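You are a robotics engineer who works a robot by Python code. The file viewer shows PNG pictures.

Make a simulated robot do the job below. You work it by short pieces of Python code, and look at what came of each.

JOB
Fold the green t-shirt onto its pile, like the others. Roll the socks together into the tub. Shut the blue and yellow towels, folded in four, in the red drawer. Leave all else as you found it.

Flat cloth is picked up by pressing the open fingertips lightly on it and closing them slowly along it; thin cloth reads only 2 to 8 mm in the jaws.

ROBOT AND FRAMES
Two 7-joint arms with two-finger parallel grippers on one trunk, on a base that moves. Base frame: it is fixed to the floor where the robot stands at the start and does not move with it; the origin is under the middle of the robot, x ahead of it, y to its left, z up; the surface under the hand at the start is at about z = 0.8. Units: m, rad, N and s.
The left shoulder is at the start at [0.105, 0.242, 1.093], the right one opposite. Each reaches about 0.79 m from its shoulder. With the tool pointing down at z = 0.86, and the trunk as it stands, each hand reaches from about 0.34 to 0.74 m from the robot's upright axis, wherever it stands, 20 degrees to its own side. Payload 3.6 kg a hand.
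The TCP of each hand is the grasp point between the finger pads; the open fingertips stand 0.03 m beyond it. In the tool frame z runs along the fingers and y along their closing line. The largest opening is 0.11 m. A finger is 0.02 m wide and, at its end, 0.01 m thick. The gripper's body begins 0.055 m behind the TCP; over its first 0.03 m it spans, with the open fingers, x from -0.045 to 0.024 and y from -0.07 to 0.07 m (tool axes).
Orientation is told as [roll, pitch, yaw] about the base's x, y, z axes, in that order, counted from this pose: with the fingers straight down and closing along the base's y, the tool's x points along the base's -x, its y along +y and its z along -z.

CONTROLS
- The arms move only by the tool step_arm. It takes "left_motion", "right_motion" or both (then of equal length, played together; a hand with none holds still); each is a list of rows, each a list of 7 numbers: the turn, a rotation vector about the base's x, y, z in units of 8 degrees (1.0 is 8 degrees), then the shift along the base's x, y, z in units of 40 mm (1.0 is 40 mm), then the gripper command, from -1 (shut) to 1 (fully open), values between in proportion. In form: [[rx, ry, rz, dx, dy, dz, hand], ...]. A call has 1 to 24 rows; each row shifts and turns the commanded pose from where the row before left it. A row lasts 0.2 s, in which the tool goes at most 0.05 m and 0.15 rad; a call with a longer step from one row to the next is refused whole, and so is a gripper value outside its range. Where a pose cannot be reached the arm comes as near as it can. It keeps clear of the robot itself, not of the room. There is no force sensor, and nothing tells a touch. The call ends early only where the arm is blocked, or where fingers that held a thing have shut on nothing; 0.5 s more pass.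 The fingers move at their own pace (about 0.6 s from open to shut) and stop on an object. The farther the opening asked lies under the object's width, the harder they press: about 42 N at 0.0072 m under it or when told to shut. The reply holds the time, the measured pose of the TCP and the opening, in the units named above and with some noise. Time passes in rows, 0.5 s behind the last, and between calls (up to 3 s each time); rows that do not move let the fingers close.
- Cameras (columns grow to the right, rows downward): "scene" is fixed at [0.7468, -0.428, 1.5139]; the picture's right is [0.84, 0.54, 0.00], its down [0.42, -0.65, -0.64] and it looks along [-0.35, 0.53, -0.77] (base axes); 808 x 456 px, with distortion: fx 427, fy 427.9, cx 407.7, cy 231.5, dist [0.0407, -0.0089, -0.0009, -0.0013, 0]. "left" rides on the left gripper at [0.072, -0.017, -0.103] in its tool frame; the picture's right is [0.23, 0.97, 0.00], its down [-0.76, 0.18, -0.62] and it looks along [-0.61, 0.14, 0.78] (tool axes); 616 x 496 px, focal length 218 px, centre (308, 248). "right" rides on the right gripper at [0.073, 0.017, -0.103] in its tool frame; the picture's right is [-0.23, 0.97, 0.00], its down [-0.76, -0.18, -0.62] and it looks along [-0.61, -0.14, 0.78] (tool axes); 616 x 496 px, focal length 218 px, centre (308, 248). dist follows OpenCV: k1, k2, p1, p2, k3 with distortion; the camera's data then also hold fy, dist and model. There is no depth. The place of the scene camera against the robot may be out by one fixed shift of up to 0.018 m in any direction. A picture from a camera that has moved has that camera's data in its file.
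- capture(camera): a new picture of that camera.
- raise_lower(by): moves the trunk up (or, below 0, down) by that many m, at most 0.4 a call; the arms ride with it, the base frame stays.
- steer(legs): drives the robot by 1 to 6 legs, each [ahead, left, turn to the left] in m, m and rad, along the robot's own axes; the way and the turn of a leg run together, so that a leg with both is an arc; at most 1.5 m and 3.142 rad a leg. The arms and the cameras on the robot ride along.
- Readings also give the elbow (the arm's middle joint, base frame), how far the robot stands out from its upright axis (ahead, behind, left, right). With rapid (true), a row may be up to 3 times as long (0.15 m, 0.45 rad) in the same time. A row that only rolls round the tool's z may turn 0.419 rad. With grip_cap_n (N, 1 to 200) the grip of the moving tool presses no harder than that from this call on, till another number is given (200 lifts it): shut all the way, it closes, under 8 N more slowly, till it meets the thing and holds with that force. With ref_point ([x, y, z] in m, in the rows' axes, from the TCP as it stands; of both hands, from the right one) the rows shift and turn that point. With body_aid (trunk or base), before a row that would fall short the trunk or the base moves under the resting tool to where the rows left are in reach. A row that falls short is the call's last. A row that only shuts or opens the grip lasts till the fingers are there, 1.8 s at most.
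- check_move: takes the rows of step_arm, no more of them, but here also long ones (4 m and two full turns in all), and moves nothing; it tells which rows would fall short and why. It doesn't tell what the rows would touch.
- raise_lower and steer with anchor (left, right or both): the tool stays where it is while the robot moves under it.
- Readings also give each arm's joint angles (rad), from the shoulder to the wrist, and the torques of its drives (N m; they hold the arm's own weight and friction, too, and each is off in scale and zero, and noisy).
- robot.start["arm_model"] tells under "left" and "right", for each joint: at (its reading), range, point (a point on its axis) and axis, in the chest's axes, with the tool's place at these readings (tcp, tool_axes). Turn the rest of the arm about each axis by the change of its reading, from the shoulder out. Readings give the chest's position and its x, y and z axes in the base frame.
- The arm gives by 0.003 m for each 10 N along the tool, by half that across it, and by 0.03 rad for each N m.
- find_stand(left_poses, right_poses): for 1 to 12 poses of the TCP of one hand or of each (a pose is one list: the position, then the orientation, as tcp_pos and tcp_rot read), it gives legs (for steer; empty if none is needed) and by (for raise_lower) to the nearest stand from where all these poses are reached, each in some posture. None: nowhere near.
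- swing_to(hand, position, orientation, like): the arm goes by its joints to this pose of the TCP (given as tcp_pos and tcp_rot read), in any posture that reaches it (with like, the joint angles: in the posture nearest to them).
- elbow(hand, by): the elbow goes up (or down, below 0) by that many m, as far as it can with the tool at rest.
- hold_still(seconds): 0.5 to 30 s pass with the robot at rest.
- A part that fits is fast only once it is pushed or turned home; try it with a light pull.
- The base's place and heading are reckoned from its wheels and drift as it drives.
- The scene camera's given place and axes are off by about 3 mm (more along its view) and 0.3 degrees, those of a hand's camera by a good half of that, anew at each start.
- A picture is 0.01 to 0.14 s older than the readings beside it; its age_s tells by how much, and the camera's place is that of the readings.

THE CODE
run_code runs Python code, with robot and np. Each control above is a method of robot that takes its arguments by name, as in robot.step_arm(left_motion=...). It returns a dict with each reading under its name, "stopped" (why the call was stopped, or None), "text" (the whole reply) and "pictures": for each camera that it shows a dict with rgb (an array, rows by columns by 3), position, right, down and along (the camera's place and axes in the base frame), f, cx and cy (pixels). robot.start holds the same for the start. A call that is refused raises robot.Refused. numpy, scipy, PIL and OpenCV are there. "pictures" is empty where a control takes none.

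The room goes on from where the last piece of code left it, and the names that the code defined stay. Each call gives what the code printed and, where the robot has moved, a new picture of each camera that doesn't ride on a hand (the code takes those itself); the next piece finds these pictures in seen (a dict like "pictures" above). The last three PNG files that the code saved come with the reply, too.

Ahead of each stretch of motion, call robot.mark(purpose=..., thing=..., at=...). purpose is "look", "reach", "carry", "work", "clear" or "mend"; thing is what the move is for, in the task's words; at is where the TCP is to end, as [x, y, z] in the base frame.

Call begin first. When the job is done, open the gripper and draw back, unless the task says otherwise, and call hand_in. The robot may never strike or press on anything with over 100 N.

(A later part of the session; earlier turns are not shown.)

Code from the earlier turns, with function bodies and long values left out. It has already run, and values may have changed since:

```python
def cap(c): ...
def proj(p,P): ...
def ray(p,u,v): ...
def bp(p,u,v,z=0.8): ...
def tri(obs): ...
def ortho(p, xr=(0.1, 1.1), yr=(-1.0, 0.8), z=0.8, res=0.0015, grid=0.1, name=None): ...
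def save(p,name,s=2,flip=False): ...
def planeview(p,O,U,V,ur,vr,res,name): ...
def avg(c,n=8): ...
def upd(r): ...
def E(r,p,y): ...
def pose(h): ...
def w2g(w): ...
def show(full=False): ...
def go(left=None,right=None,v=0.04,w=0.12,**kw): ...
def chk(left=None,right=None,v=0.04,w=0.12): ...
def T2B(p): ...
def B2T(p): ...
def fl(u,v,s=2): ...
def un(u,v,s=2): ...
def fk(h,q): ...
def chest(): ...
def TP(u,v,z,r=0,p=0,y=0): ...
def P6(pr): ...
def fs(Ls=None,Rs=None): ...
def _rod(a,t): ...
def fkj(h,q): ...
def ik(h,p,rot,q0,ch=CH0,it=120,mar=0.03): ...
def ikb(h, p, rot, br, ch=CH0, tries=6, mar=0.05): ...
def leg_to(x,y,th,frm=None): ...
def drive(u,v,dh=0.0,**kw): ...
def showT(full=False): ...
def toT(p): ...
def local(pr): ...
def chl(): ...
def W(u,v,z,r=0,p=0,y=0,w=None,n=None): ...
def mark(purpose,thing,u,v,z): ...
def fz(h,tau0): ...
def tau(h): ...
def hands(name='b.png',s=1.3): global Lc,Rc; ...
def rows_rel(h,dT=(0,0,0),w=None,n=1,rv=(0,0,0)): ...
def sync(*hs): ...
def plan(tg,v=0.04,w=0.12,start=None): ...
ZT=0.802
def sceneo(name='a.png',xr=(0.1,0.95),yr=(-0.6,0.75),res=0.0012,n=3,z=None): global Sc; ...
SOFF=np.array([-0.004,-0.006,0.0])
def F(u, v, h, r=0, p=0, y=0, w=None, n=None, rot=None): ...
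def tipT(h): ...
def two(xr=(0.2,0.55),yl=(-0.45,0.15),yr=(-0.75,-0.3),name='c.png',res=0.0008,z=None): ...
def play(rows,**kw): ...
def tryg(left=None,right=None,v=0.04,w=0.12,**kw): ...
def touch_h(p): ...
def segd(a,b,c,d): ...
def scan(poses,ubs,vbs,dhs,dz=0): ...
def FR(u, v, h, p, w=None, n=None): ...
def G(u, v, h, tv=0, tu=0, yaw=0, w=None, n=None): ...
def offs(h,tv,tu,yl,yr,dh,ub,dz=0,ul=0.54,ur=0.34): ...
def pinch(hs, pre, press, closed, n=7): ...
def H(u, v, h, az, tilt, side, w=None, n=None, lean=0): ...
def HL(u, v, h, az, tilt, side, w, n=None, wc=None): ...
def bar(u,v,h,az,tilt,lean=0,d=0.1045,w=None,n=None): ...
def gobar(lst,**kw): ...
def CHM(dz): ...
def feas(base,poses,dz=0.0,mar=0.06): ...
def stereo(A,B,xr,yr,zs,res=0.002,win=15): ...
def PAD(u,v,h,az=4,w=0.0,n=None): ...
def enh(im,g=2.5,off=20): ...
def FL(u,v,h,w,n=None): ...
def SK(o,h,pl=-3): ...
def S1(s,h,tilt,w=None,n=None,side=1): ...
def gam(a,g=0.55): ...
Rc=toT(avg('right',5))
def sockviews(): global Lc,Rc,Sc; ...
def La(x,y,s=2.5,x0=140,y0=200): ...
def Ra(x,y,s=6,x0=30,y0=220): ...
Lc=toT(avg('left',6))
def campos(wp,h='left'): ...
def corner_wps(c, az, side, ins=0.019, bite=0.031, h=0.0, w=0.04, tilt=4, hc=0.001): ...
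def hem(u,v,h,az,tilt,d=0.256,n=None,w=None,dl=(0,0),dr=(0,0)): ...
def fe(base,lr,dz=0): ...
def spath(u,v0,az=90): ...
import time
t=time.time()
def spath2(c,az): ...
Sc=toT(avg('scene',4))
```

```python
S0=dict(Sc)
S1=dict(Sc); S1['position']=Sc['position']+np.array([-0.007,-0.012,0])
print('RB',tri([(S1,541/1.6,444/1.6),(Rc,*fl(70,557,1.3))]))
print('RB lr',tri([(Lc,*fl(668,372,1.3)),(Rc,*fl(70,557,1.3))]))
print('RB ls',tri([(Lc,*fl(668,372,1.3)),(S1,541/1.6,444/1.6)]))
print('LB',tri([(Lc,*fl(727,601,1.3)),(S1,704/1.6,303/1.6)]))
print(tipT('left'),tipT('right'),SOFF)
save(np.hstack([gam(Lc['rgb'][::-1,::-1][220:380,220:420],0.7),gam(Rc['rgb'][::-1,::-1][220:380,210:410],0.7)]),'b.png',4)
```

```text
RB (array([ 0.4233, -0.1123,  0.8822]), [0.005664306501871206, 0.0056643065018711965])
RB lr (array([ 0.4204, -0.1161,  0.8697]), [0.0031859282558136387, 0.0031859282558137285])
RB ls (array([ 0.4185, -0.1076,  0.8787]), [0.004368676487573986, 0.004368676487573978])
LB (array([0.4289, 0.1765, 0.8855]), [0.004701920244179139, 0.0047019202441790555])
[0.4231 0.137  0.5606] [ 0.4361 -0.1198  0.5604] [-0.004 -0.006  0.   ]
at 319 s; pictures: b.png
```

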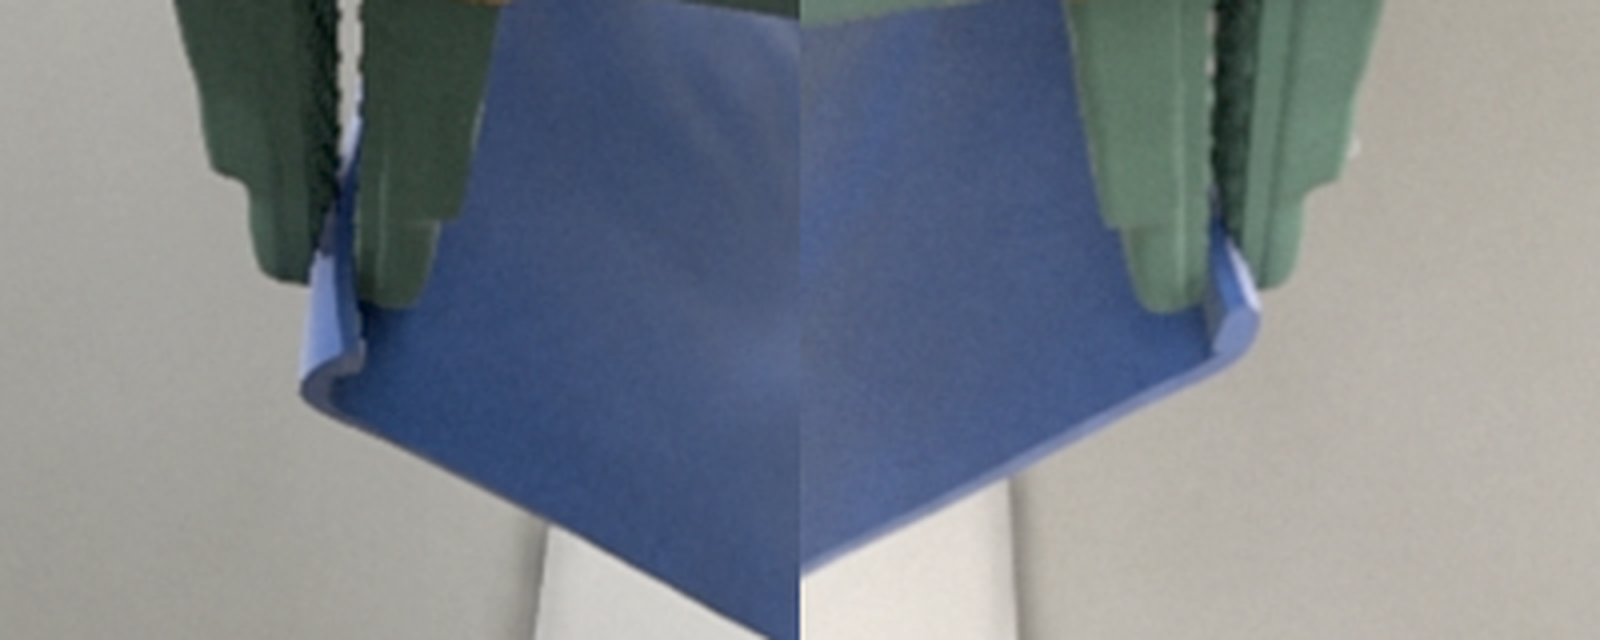

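```python
mark('carry','blue towel',0.19,0.40,1.38)
r=drive(-0.09,0.02,52); sync(); showT(); print(tipT('left'),tipT('right'))
im=sceneo(None,xr=(0.1,0.95),yr=(-0.2,0.78),res=0.0012,n=3); save(im,'a.png',1)
hands('h.png',1.3)
```

```text
left T [0.1612 0.4157 1.3827] [ 52.    0.1 -25.7] w 0.0056 elb [-0.12  0.4   1.35]
right T [0.3922 0.3032 1.3826] [-51.8  -0.1 154.2] w 0.004 elb [ 0.41 -0.01  1.29]
t 322.5 baseT [-0.0906  0.0164] 51.11 chestT [-0.0349  0.086   1.0986] stopped None
[0.1714 0.437  0.5602] [0.4024 0.3245 0.56  ]
at 324 s; pictures: scene, a.png, h.png
```

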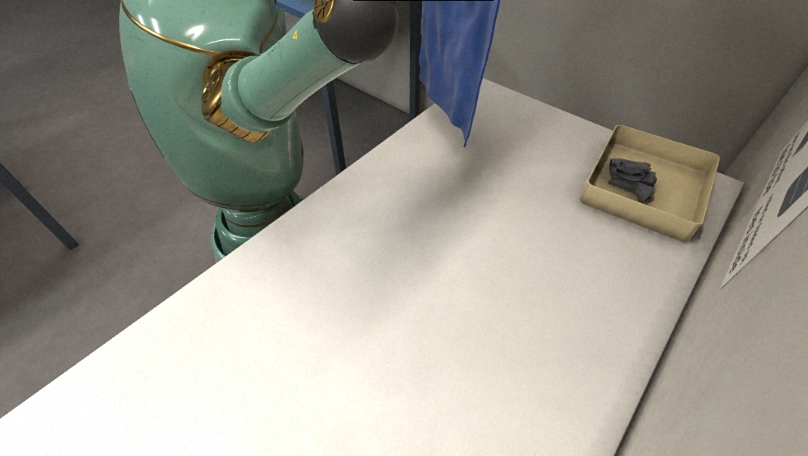

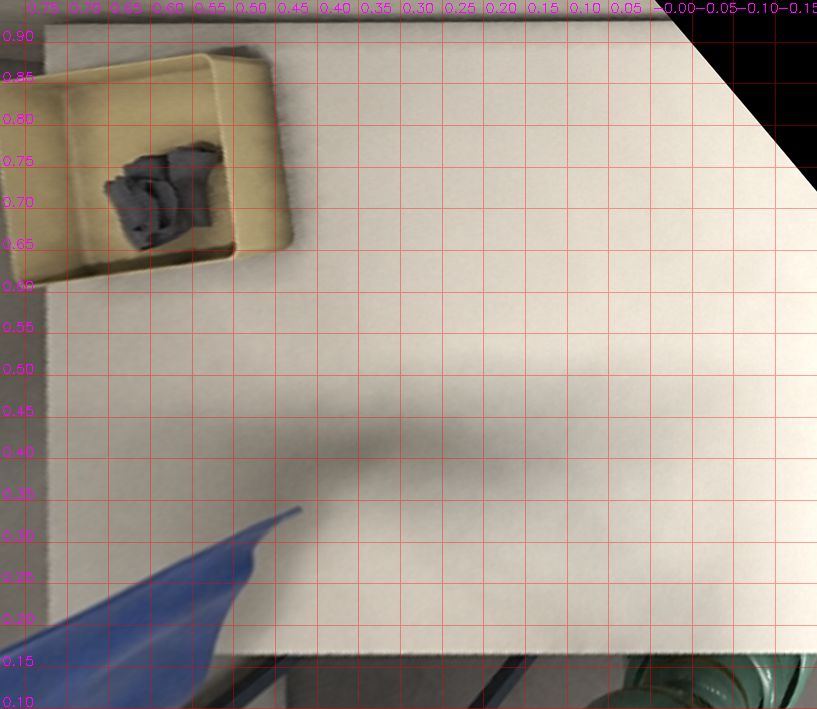

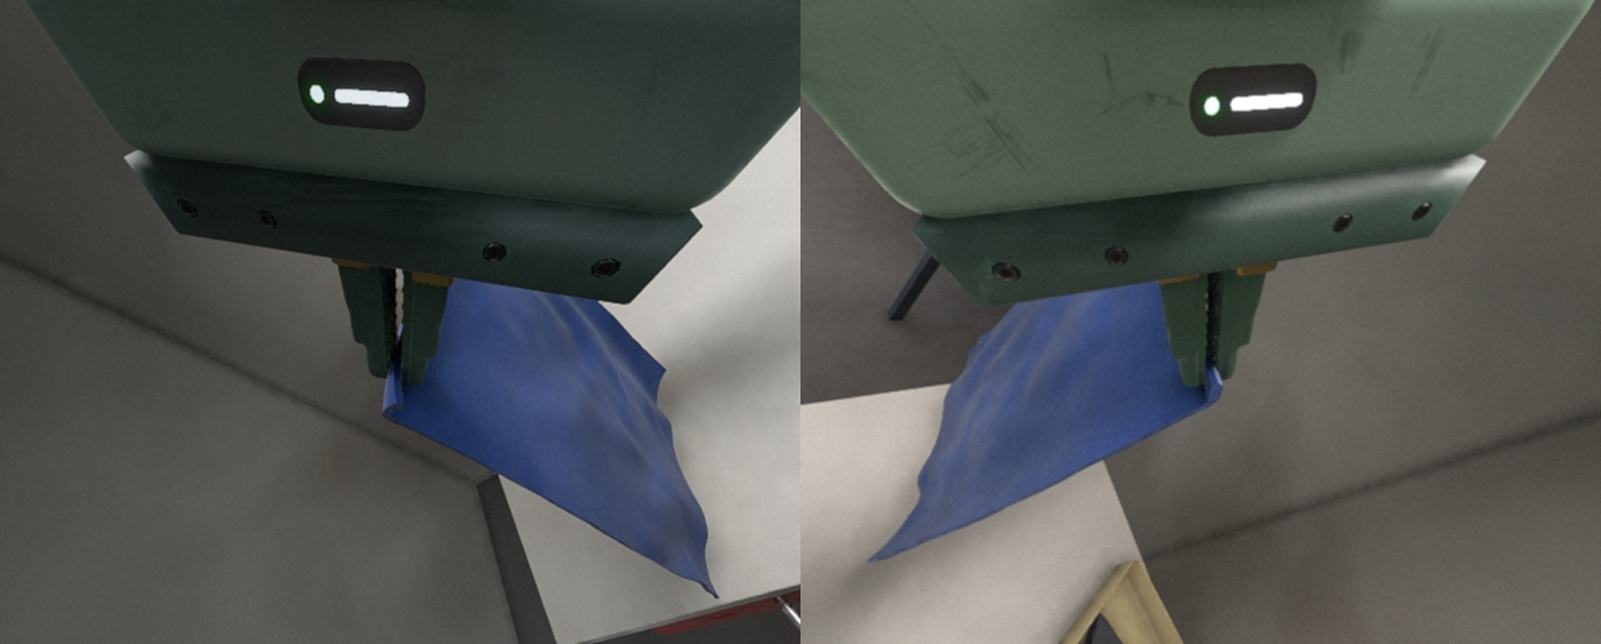

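```python
Lc=toT(avg('left',5)); LH1=Lc
print([bp(Lc,*fl(x,y,1.3),ZT).round(3) for x,y in [(580,641),(680,615),(799,586),(499,476)]])
print([bp(Rc,*fl(x-800,y,1.3),ZT).round(3) for x,y in [(802,404),(945,383),(1103,461),(1140,558)]])
save(gam(Lc['rgb'][::-1,::-1][400:496,420:616],0.6),'b.png',6)
print('LB',bp(Lc,*fl(718,598,1.3),0.88),'RB',bp(Rc,*fl(68,561,1.3),0.878))
```

```text
[array([0.156, 0.681, 0.802]), array([0.153, 0.53 , 0.802]), array([0.149, 0.397, 0.802]), array([0.43 , 0.715, 0.802])]
[array([0.161, 0.3  , 0.802]), array([0.161, 0.459, 0.802]), array([0.431, 0.721, 0.802]), array([0.659, 0.716, 0.802])]
LB [0.1447 0.4635 0.88  ] RB [0.3944 0.3148 0.878 ]
at 324 s; pictures: b.png
```

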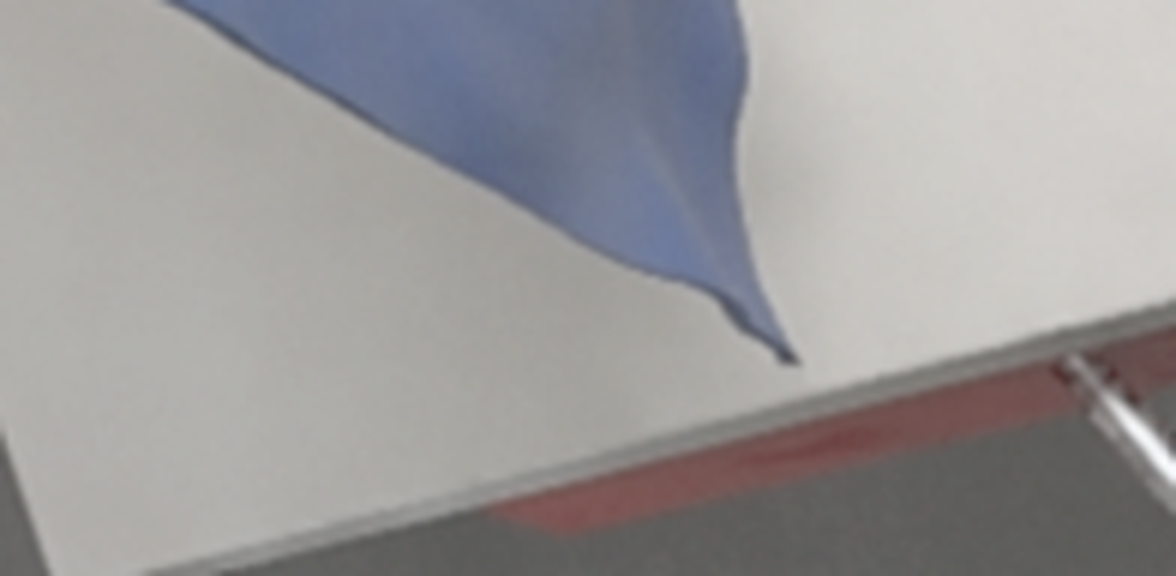

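```python
AZ=65; CB=np.array([0.383,0.48]); eA=np.array([np.cos(np.radians(AZ)),np.sin(np.radians(AZ))]); tA=np.array([-eA[1],eA[0]])
def P(s,t=0,c=None): return (CB if c is None else c)+eA*(s-0.125)+tA*t
mark('work','blue towel',*(P(0.26)+tA*0.128),1.06)
print(gobar([hem(*P(-0.025),0.515,AZ,52),hem(*P(0.0),0.485,AZ,52),hem(*P(0.04),0.462,AZ,52),hem(*P(0.12),0.385,AZ,50),hem(*P(0.265),0.24,AZ,52)],v=0.025))
hands('h.png',1.3); showT()
im=sceneo(None,xr=(0.1,0.7),yr=(0.1,0.78),res=0.0009,n=4); save(gam(im,0.8),'a.png',1)
two((0.12,0.62),(0.2,0.72),(0.2,0.72),'c.png',res=0.0008,z=ZT+0.003)
```

```text
True
left T [0.3166 0.6396 1.062 ] [ 51.9   0.  -25.1] w 0.0056 elb [-0.03  0.51  1.12]
right T [0.5483 0.5312 1.0632] [-51.9   0.1 154.7] w 0.004 elb [0.42 0.12 1.1 ]
t 328.9 baseT [-0.0906  0.0165] 51.05 chestT [-0.0353  0.0863  1.098 ] stopped None
at 331 s; pictures: scene, h.png, a.png, c.png
```

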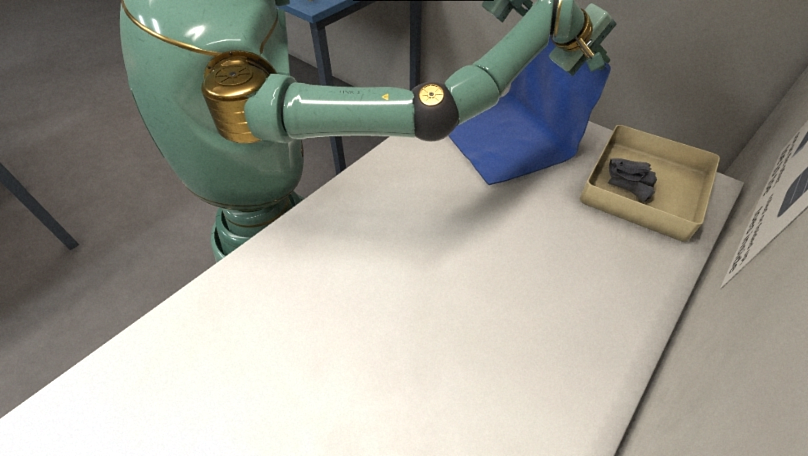

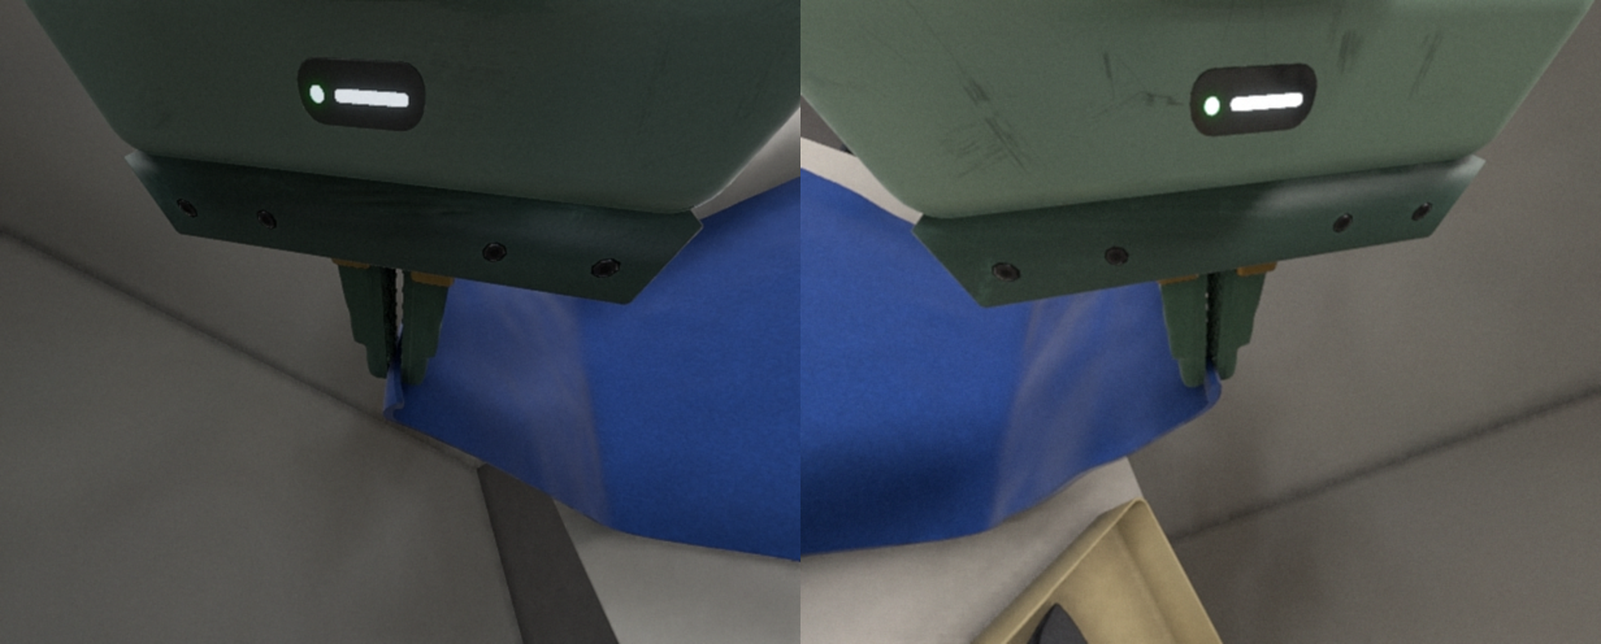

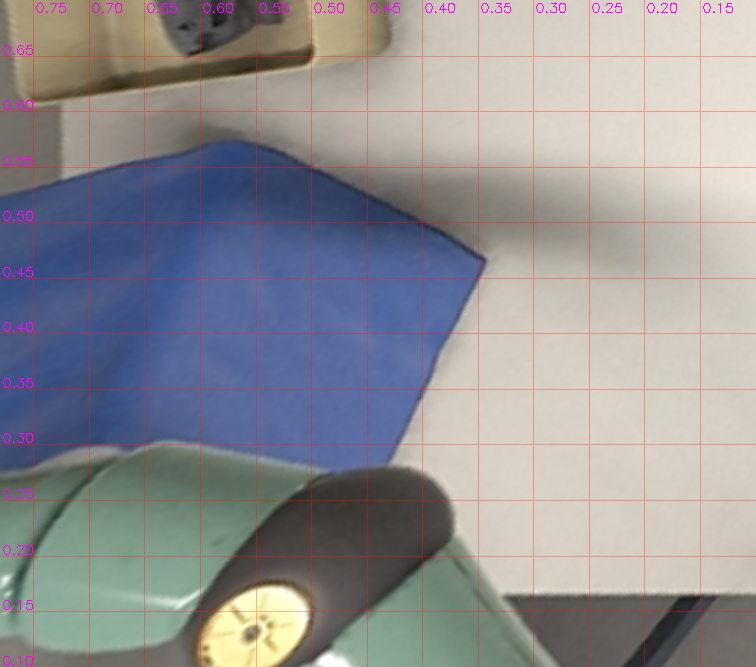

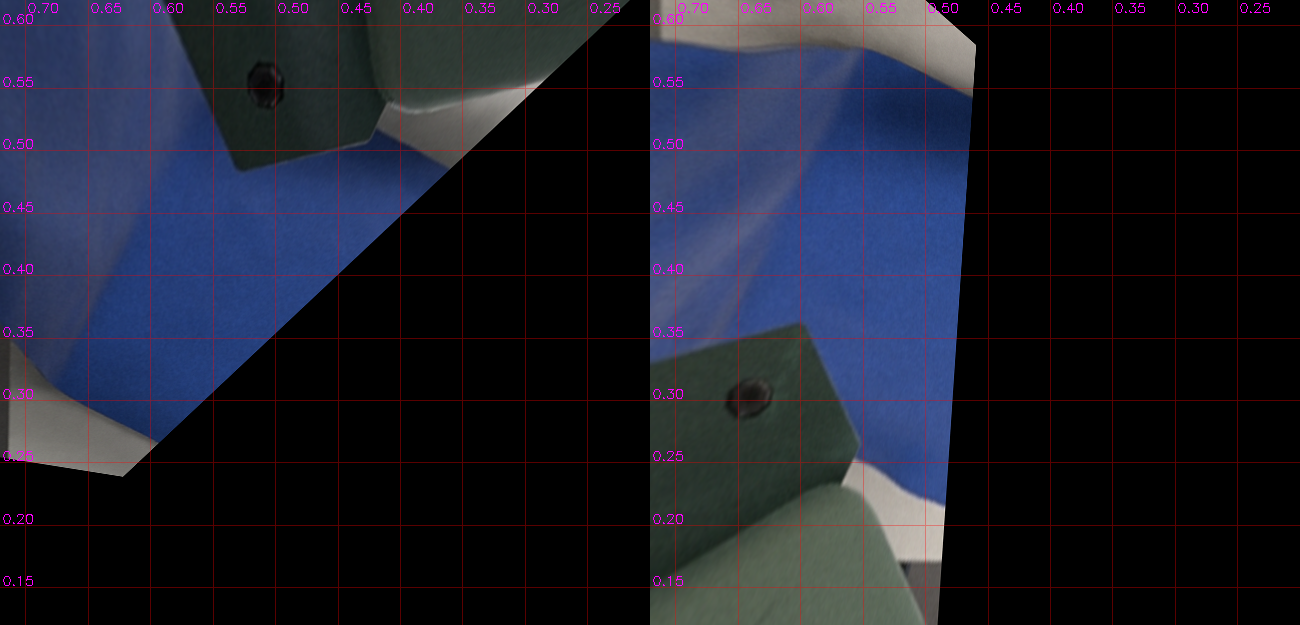

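```python
mark('work','blue towel',*(P(0.04)+tA*0.128),0.845)
print(gobar([hem(*P(0.20),0.21,AZ,52),hem(*P(0.125),0.135,AZ,50),hem(*P(0.085),0.075,AZ,48)],v=0.025))
hands('h.png',1.3); showT()
im=sceneo(None,xr=(0.1,0.7),yr=(0.1,0.78),res=0.0009,n=4); save(gam(im,0.8),'a.png',1)
two((0.12,0.62),(0.25,0.72),(0.25,0.72),'c.png',res=0.0007,z=ZT+0.003)
```

```text
True
left T [0.2406 0.479  0.8998] [ 47.9  -0.1 -25.1] w 0.0056 elb [-0.05  0.52  1.04]
right T [0.4731 0.3712 0.8998] [-48.4   0.  154.7] w 0.004 elb [ 0.47 -0.04  1.03]
t 333.9 baseT [-0.0906  0.0166] 51.05 chestT [-0.0354  0.0864  1.0988] stopped None
at 334 s; pictures: scene, h.png, a.png, c.png
```

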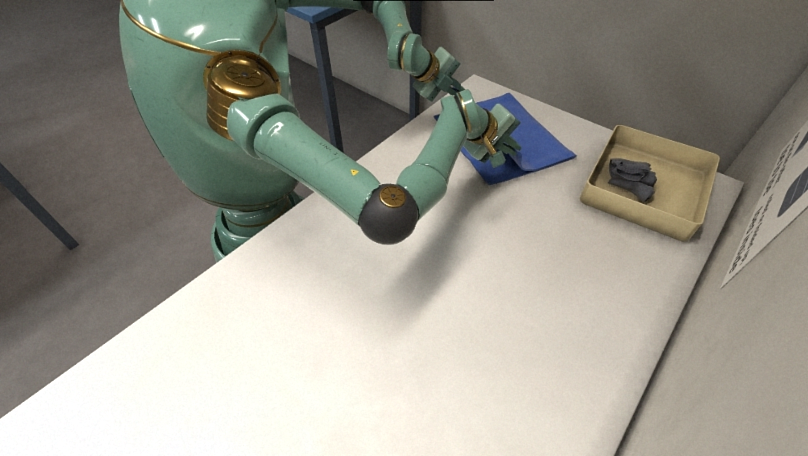

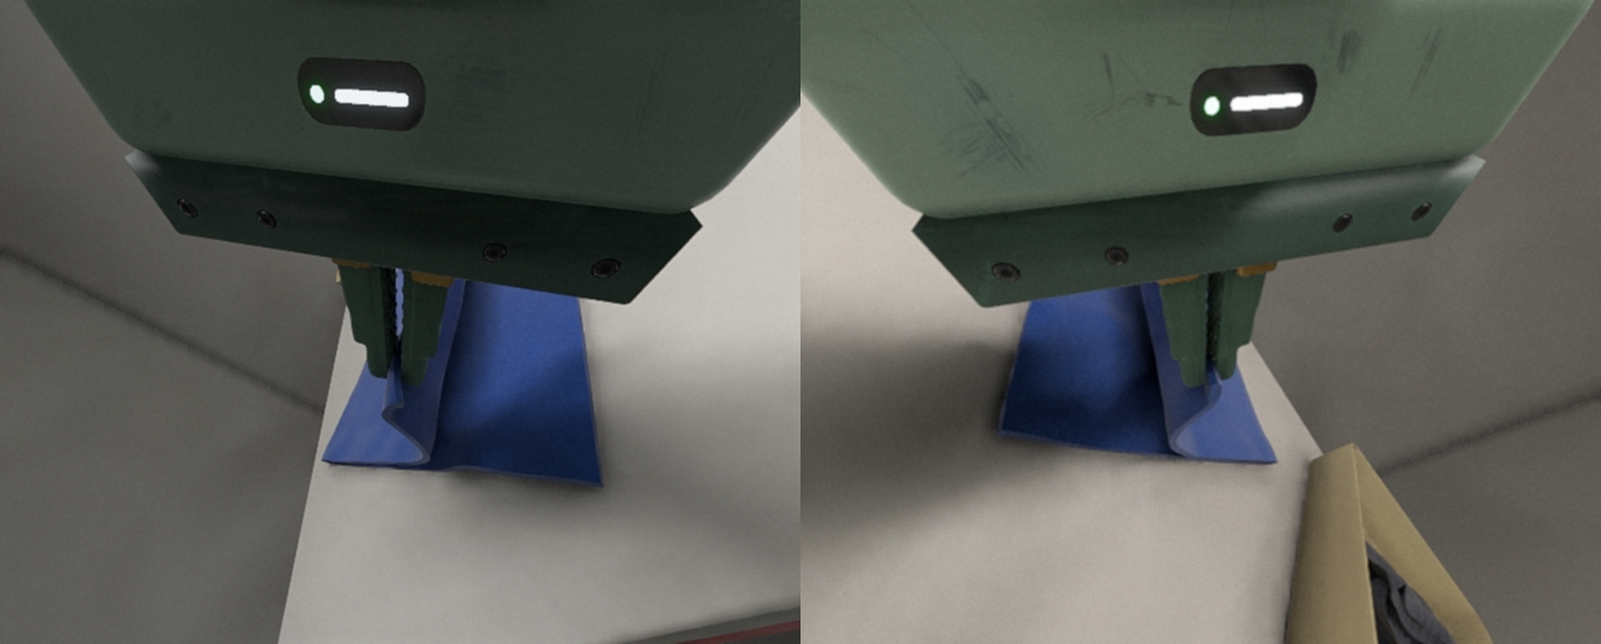

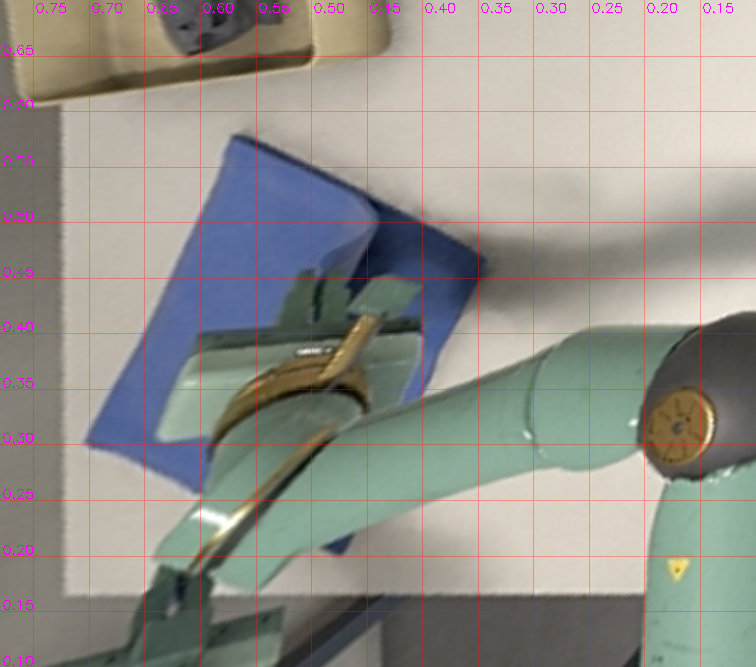

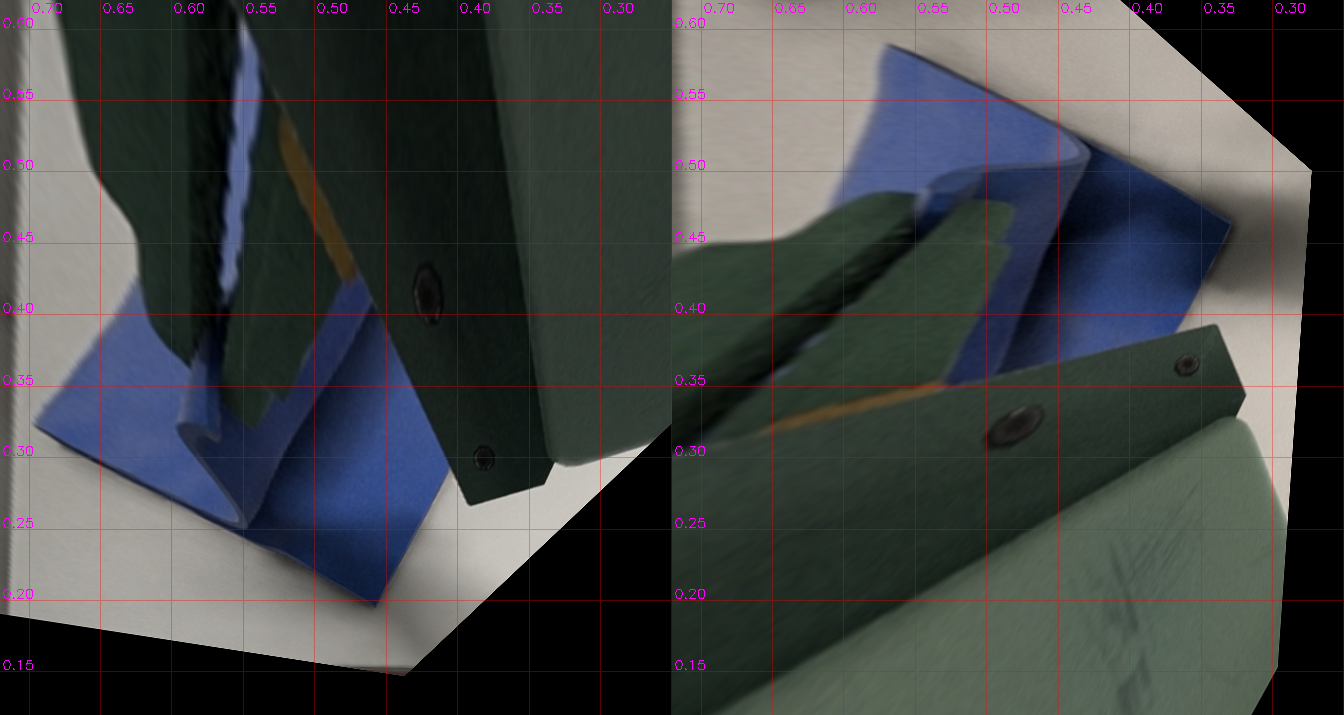

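```python
print(gobar([hem(*P(0.052,0.010),0.04,AZ,48,d=0.258),hem(*P(0.036,0.012),0.018,AZ,48,d=0.258,n=3)],v=0.02))
hands('h.png',1.3); showT()
two((0.12,0.62),(0.25,0.72),(0.25,0.72),'c.png',res=0.0007,z=ZT+0.005)
```

```text
True
left T [0.2088 0.4403 0.8428] [ 48.   -0.2 -25.1] w 0.0056 elb [-0.06  0.51  1.  ]
right T [0.4421 0.3302 0.8427] [-48.5   0.1 154.8] w 0.004 elb [ 0.46 -0.07  1.  ]
t 335.5 baseT [-0.0906  0.0166] 51.05 chestT [-0.0354  0.0863  1.0988] stopped None
at 335 s; pictures: scene, h.png, c.png
```

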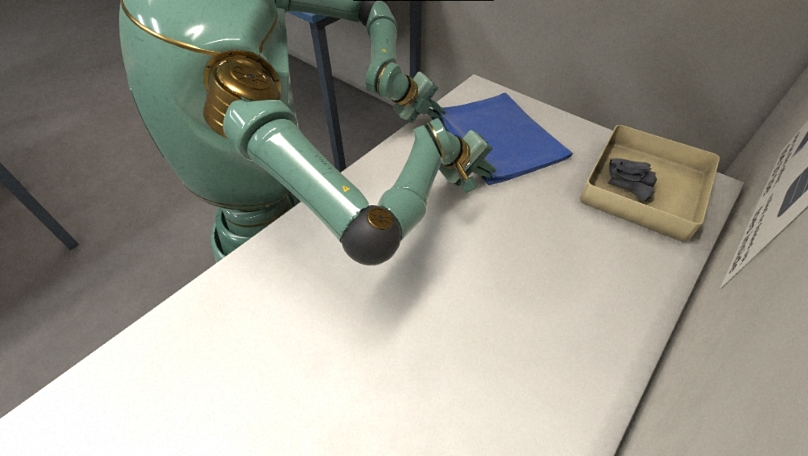

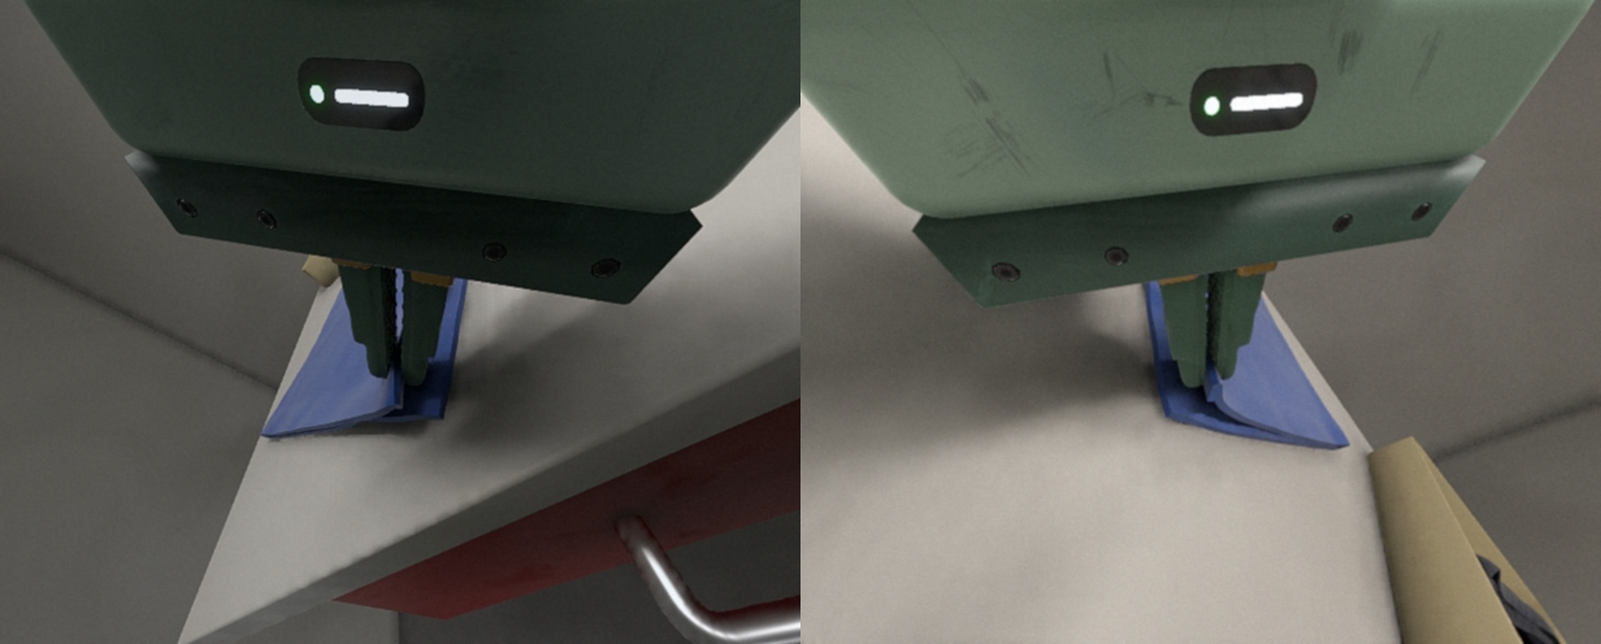

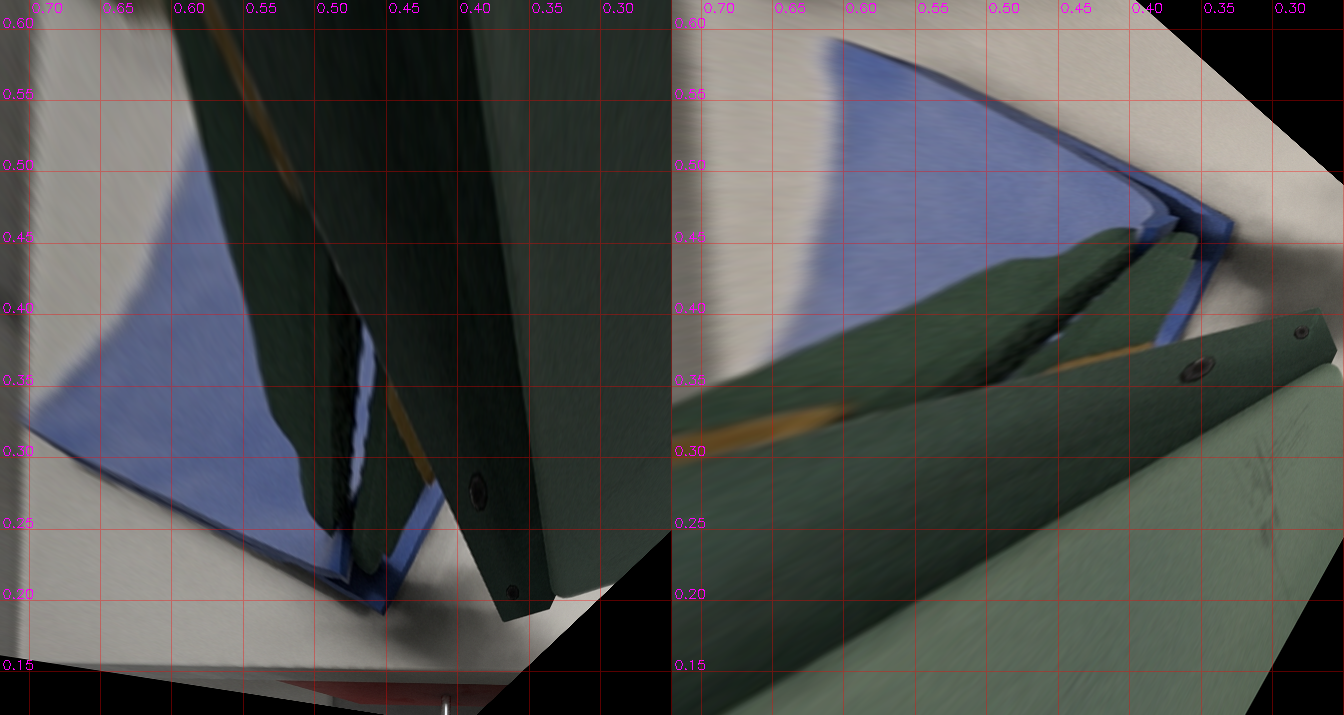

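```python
LH2=toT(avg('left',6)); save(gam(LH2['rgb'][::-1,::-1][280:496,230:616],0.7),'b.png',4)
def st(p,c=None):
    d=np.array(p[:2])-(CB if c is None else c); return np.array([d@eA+0.125,d@tA]).round(4)
for cam,px,h,tt in ((Lc,(402,406),'left',0.160),(Rc,(411,401),'right',-0.136)):
    d=ray(cam,*fl(*px,1.3)); o=cam['position']; k=(tt-(o[:2]-CB)@tA)/(d[:2]@tA); X=o+k*d
    print(h,'corner',st(X),X[2]-ZT,'tip',st(tipT(h)))
print(st(bp(Lc,*fl(443,418,1.3),ZT+0.001)),st(bp(Rc,*fl(367,415,1.3),ZT+0.001)))
save(np.hstack([gam(Lc['rgb'][::-1,::-1][220:380,190:390],0.7),gam(Rc['rgb'][::-1,::-1][220:380,230:430],0.7)]),'a.png',4)
```

```text
left corner [0.0345 0.16  ] 0.016764893848875806 tip [0.0377 0.141 ]
right corner [ 0.0367 -0.136 ] 0.0216589528364578 tip [ 0.0367 -0.117 ]
[0.0215 0.161 ] [ 0.0265 -0.1356]
at 335 s; pictures: b.png, a.png
```

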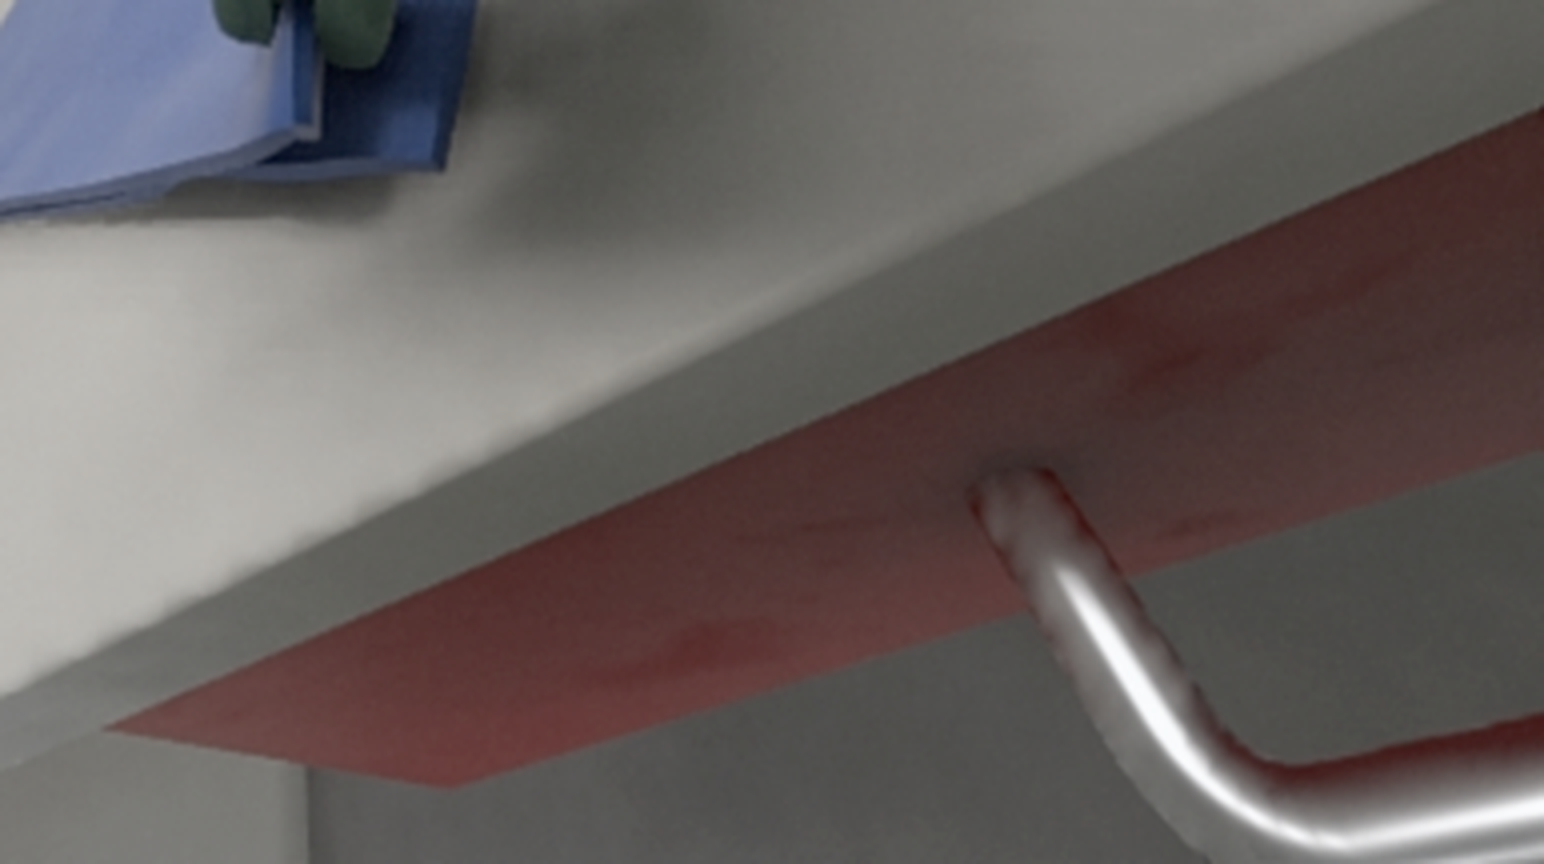

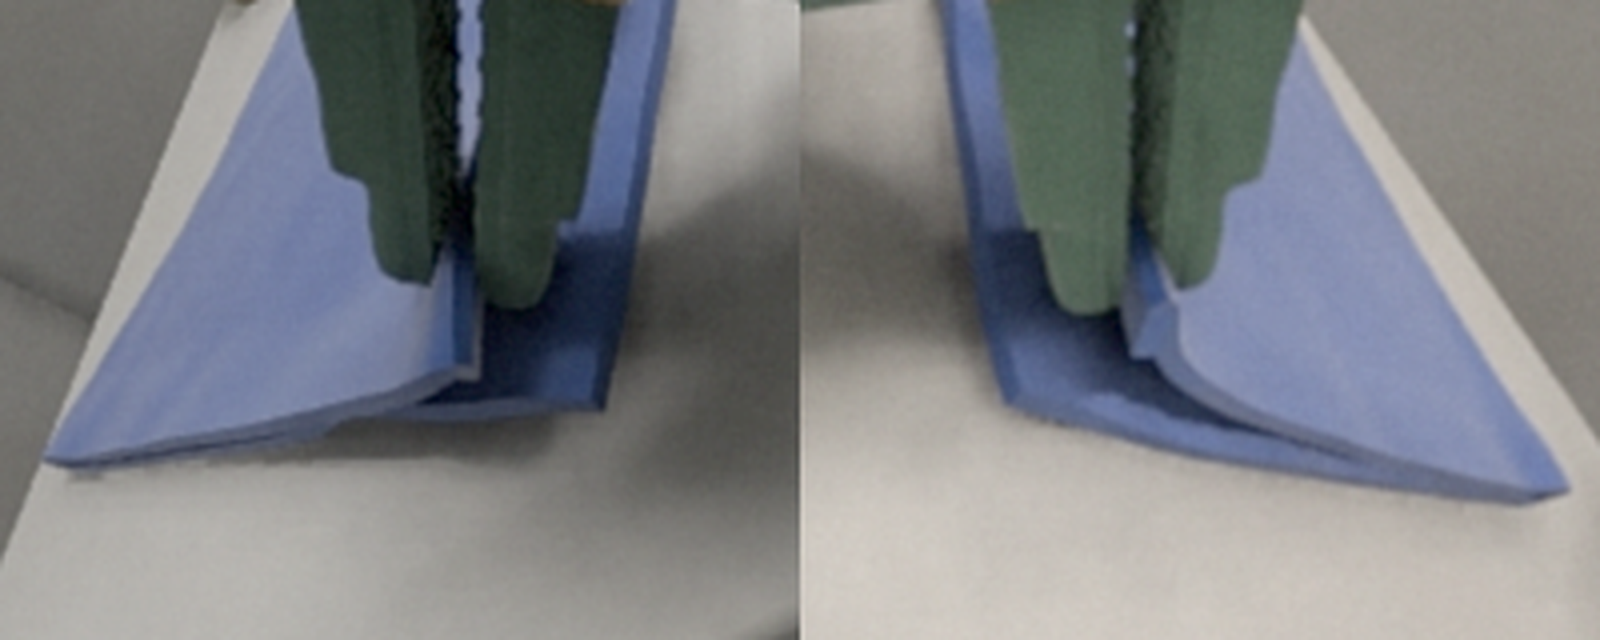

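```python
mark('clear','blue towel',*(P(-0.01)+tA*0.14),0.93)
print(gobar([hem(*P(0.036,0.012),0.023,AZ,48,d=0.258,n=2,w=0.02),hem(*P(0.008,0.012),0.036,AZ,44,d=0.258,n=3,w=0.024),hem(*P(-0.01,0.012),0.11,AZ-5,28,d=0.27,w=0.04)],v=0.03))
hands('h.png',1.3); showT()
im=sceneo(None,xr=(0.1,0.7),yr=(0.1,0.78),res=0.0009,n=4); save(gam(im,0.8),'a.png',1)
two((0.12,0.62),(0.25,0.72),(0.25,0.72),'c.png',res=0.0007,z=ZT+0.005)
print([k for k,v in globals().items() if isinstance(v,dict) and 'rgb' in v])
```

```text
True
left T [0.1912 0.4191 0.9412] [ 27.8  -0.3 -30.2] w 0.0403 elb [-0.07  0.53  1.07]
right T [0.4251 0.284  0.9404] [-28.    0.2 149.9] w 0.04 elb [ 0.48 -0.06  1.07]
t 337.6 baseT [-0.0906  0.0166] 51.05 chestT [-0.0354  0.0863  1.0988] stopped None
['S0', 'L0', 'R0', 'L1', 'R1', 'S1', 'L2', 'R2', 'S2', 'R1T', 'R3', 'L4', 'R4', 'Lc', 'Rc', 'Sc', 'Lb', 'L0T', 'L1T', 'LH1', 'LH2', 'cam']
at 338 s; pictures: scene, h.png, a.png, c.png
```

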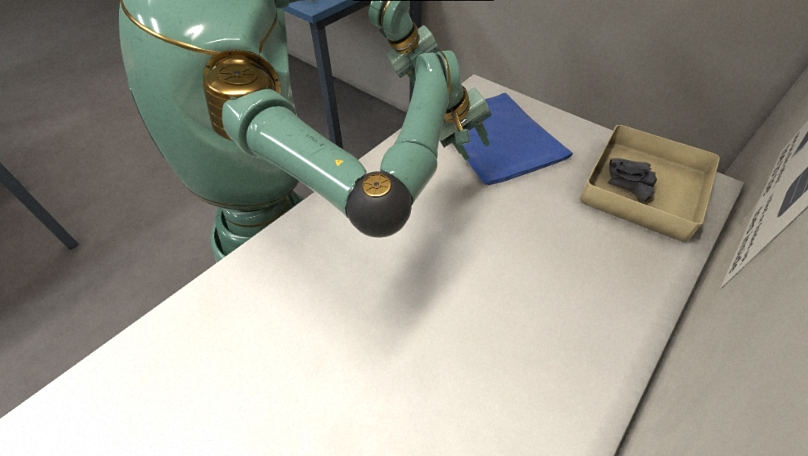

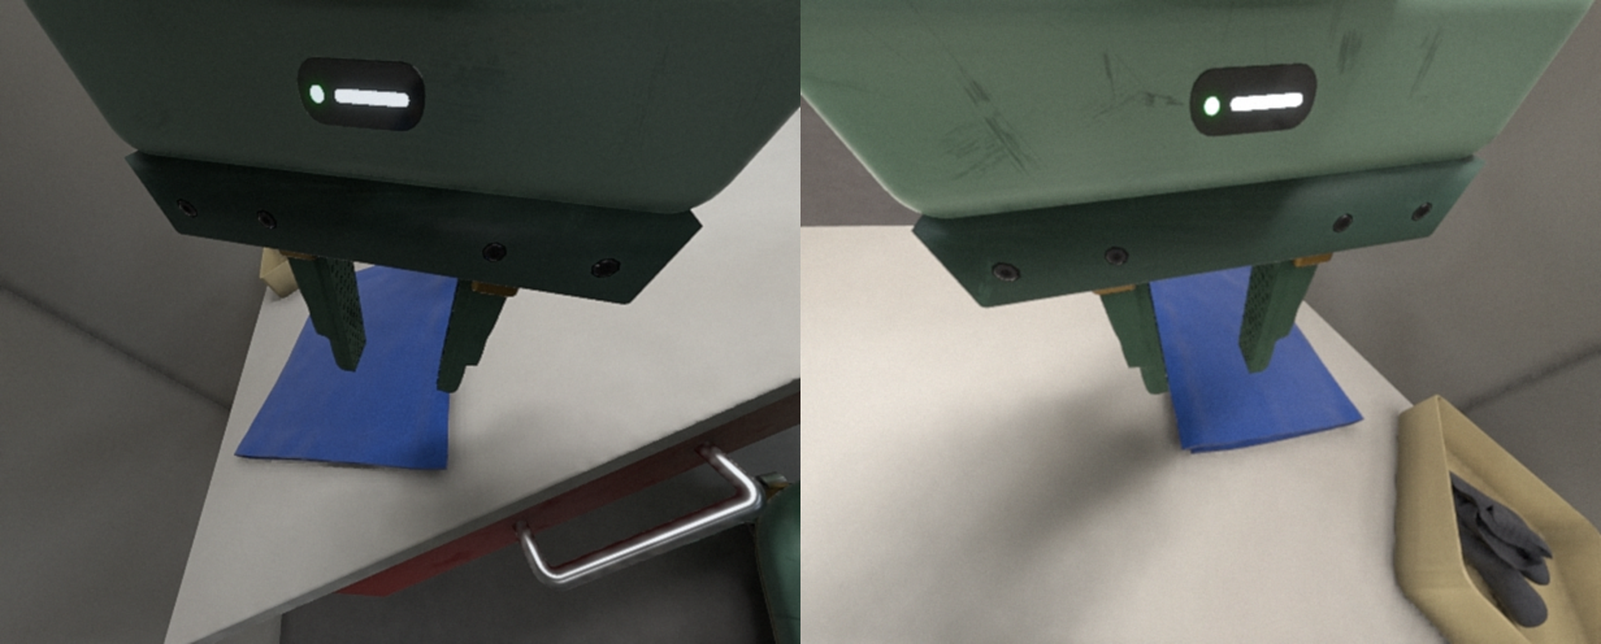

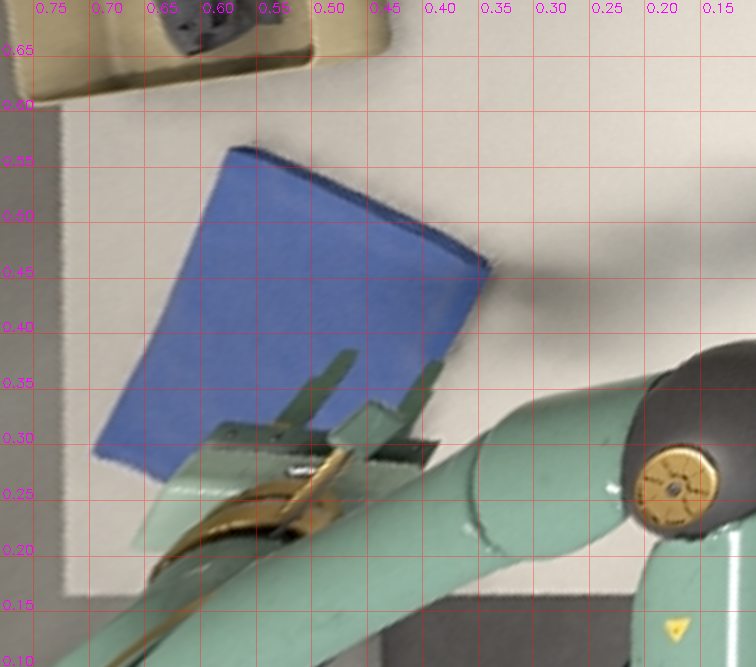

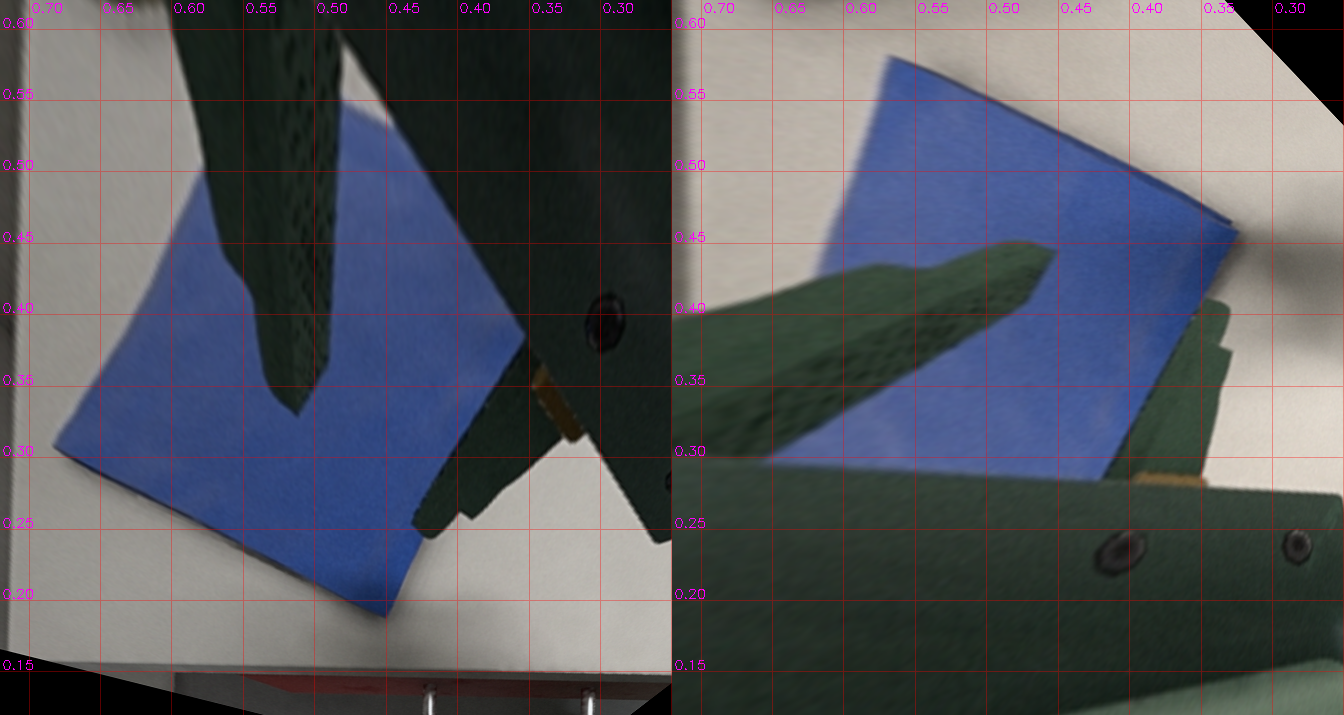

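```python
LH3=toT(avg('left',5))
print('post',tri([(LH2,*fl(630,528,1.3)),(LH3,*fl(521,529,1.3))]))
print('bend',tri([(LH2,*fl(718,626,1.3)),(LH3,*fl(557,577,1.3))]))
print('red corner',tri([(LH2,*fl(449,619,1.3)),(LH3,*fl(385,596,1.3))]))
X=tri([(LH2,*fl(630,528,1.3)),(LH3,*fl(521,529,1.3))])[0]
print('post R',bp(LH3,*fl(706,450,1.3),X[2]),'bend R',bp(LH3,*fl(753,497,1.3),X[2]),'bar mid',bp(LH3,*fl(660,540,1.3),X[2]))
for k in ['L0','R0','R1','L2','R2','R1T','R3','L4','R4','Lb','L0T','L1T']:
    im=globals()[k]['rgb'].astype(int); m=(im[...,0]-im[...,2]>70)&(im[...,1]-im[...,2]>55)&(im[...,0]>110)
    print(k,m.sum(),np.round(globals()[k]['position'],2))
import os,glob
print(sorted(glob.glob('*.png')))
```

```text
post (array([0.1578, 0.4272, 0.7072]), [0.0014419955176706448, 0.001441995517670699])
bend (array([0.123 , 0.4192, 0.7077]), [0.0016482364290002316, 0.0016482364290002186])
red corner (array([0.1679, 0.6105, 0.6265]), [0.00036390668748735735, 0.00036390668748735014])
post R [0.1538 0.2669 0.7072] bend R [0.1198 0.2701 0.7072] bar mid [0.1182 0.3401 0.7072]
L0 3 [0.33 0.08 1.1 ]
R0 2395 [ 0.3  -0.17  1.09]
R1 1543 [ 0.37 -0.29  1.24]
L2 3482 [ 0.18 -0.29  1.13]
R2 5479 [ 0.18 -0.68  1.24]
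R1T 1543 [ 0.4  -0.24  1.24]
R3 0 [ 0.22 -0.58  1.05]
L4 0 [ 0.14 -0.18  0.98]
R4 0 [ 0.22 -0.58  0.97]
Lb 1338 [ 0.26 -0.79  1.14]
L0T 3 [0.31 0.12 1.1 ]
L1T 17 [0.36 0.15 1.13]
['a.png', 'b.png', 'c.png', 'h.png', 'left.png', 'right.png', 'scene.png']
at 338 s; pictures: none, as the robot has not moved
```

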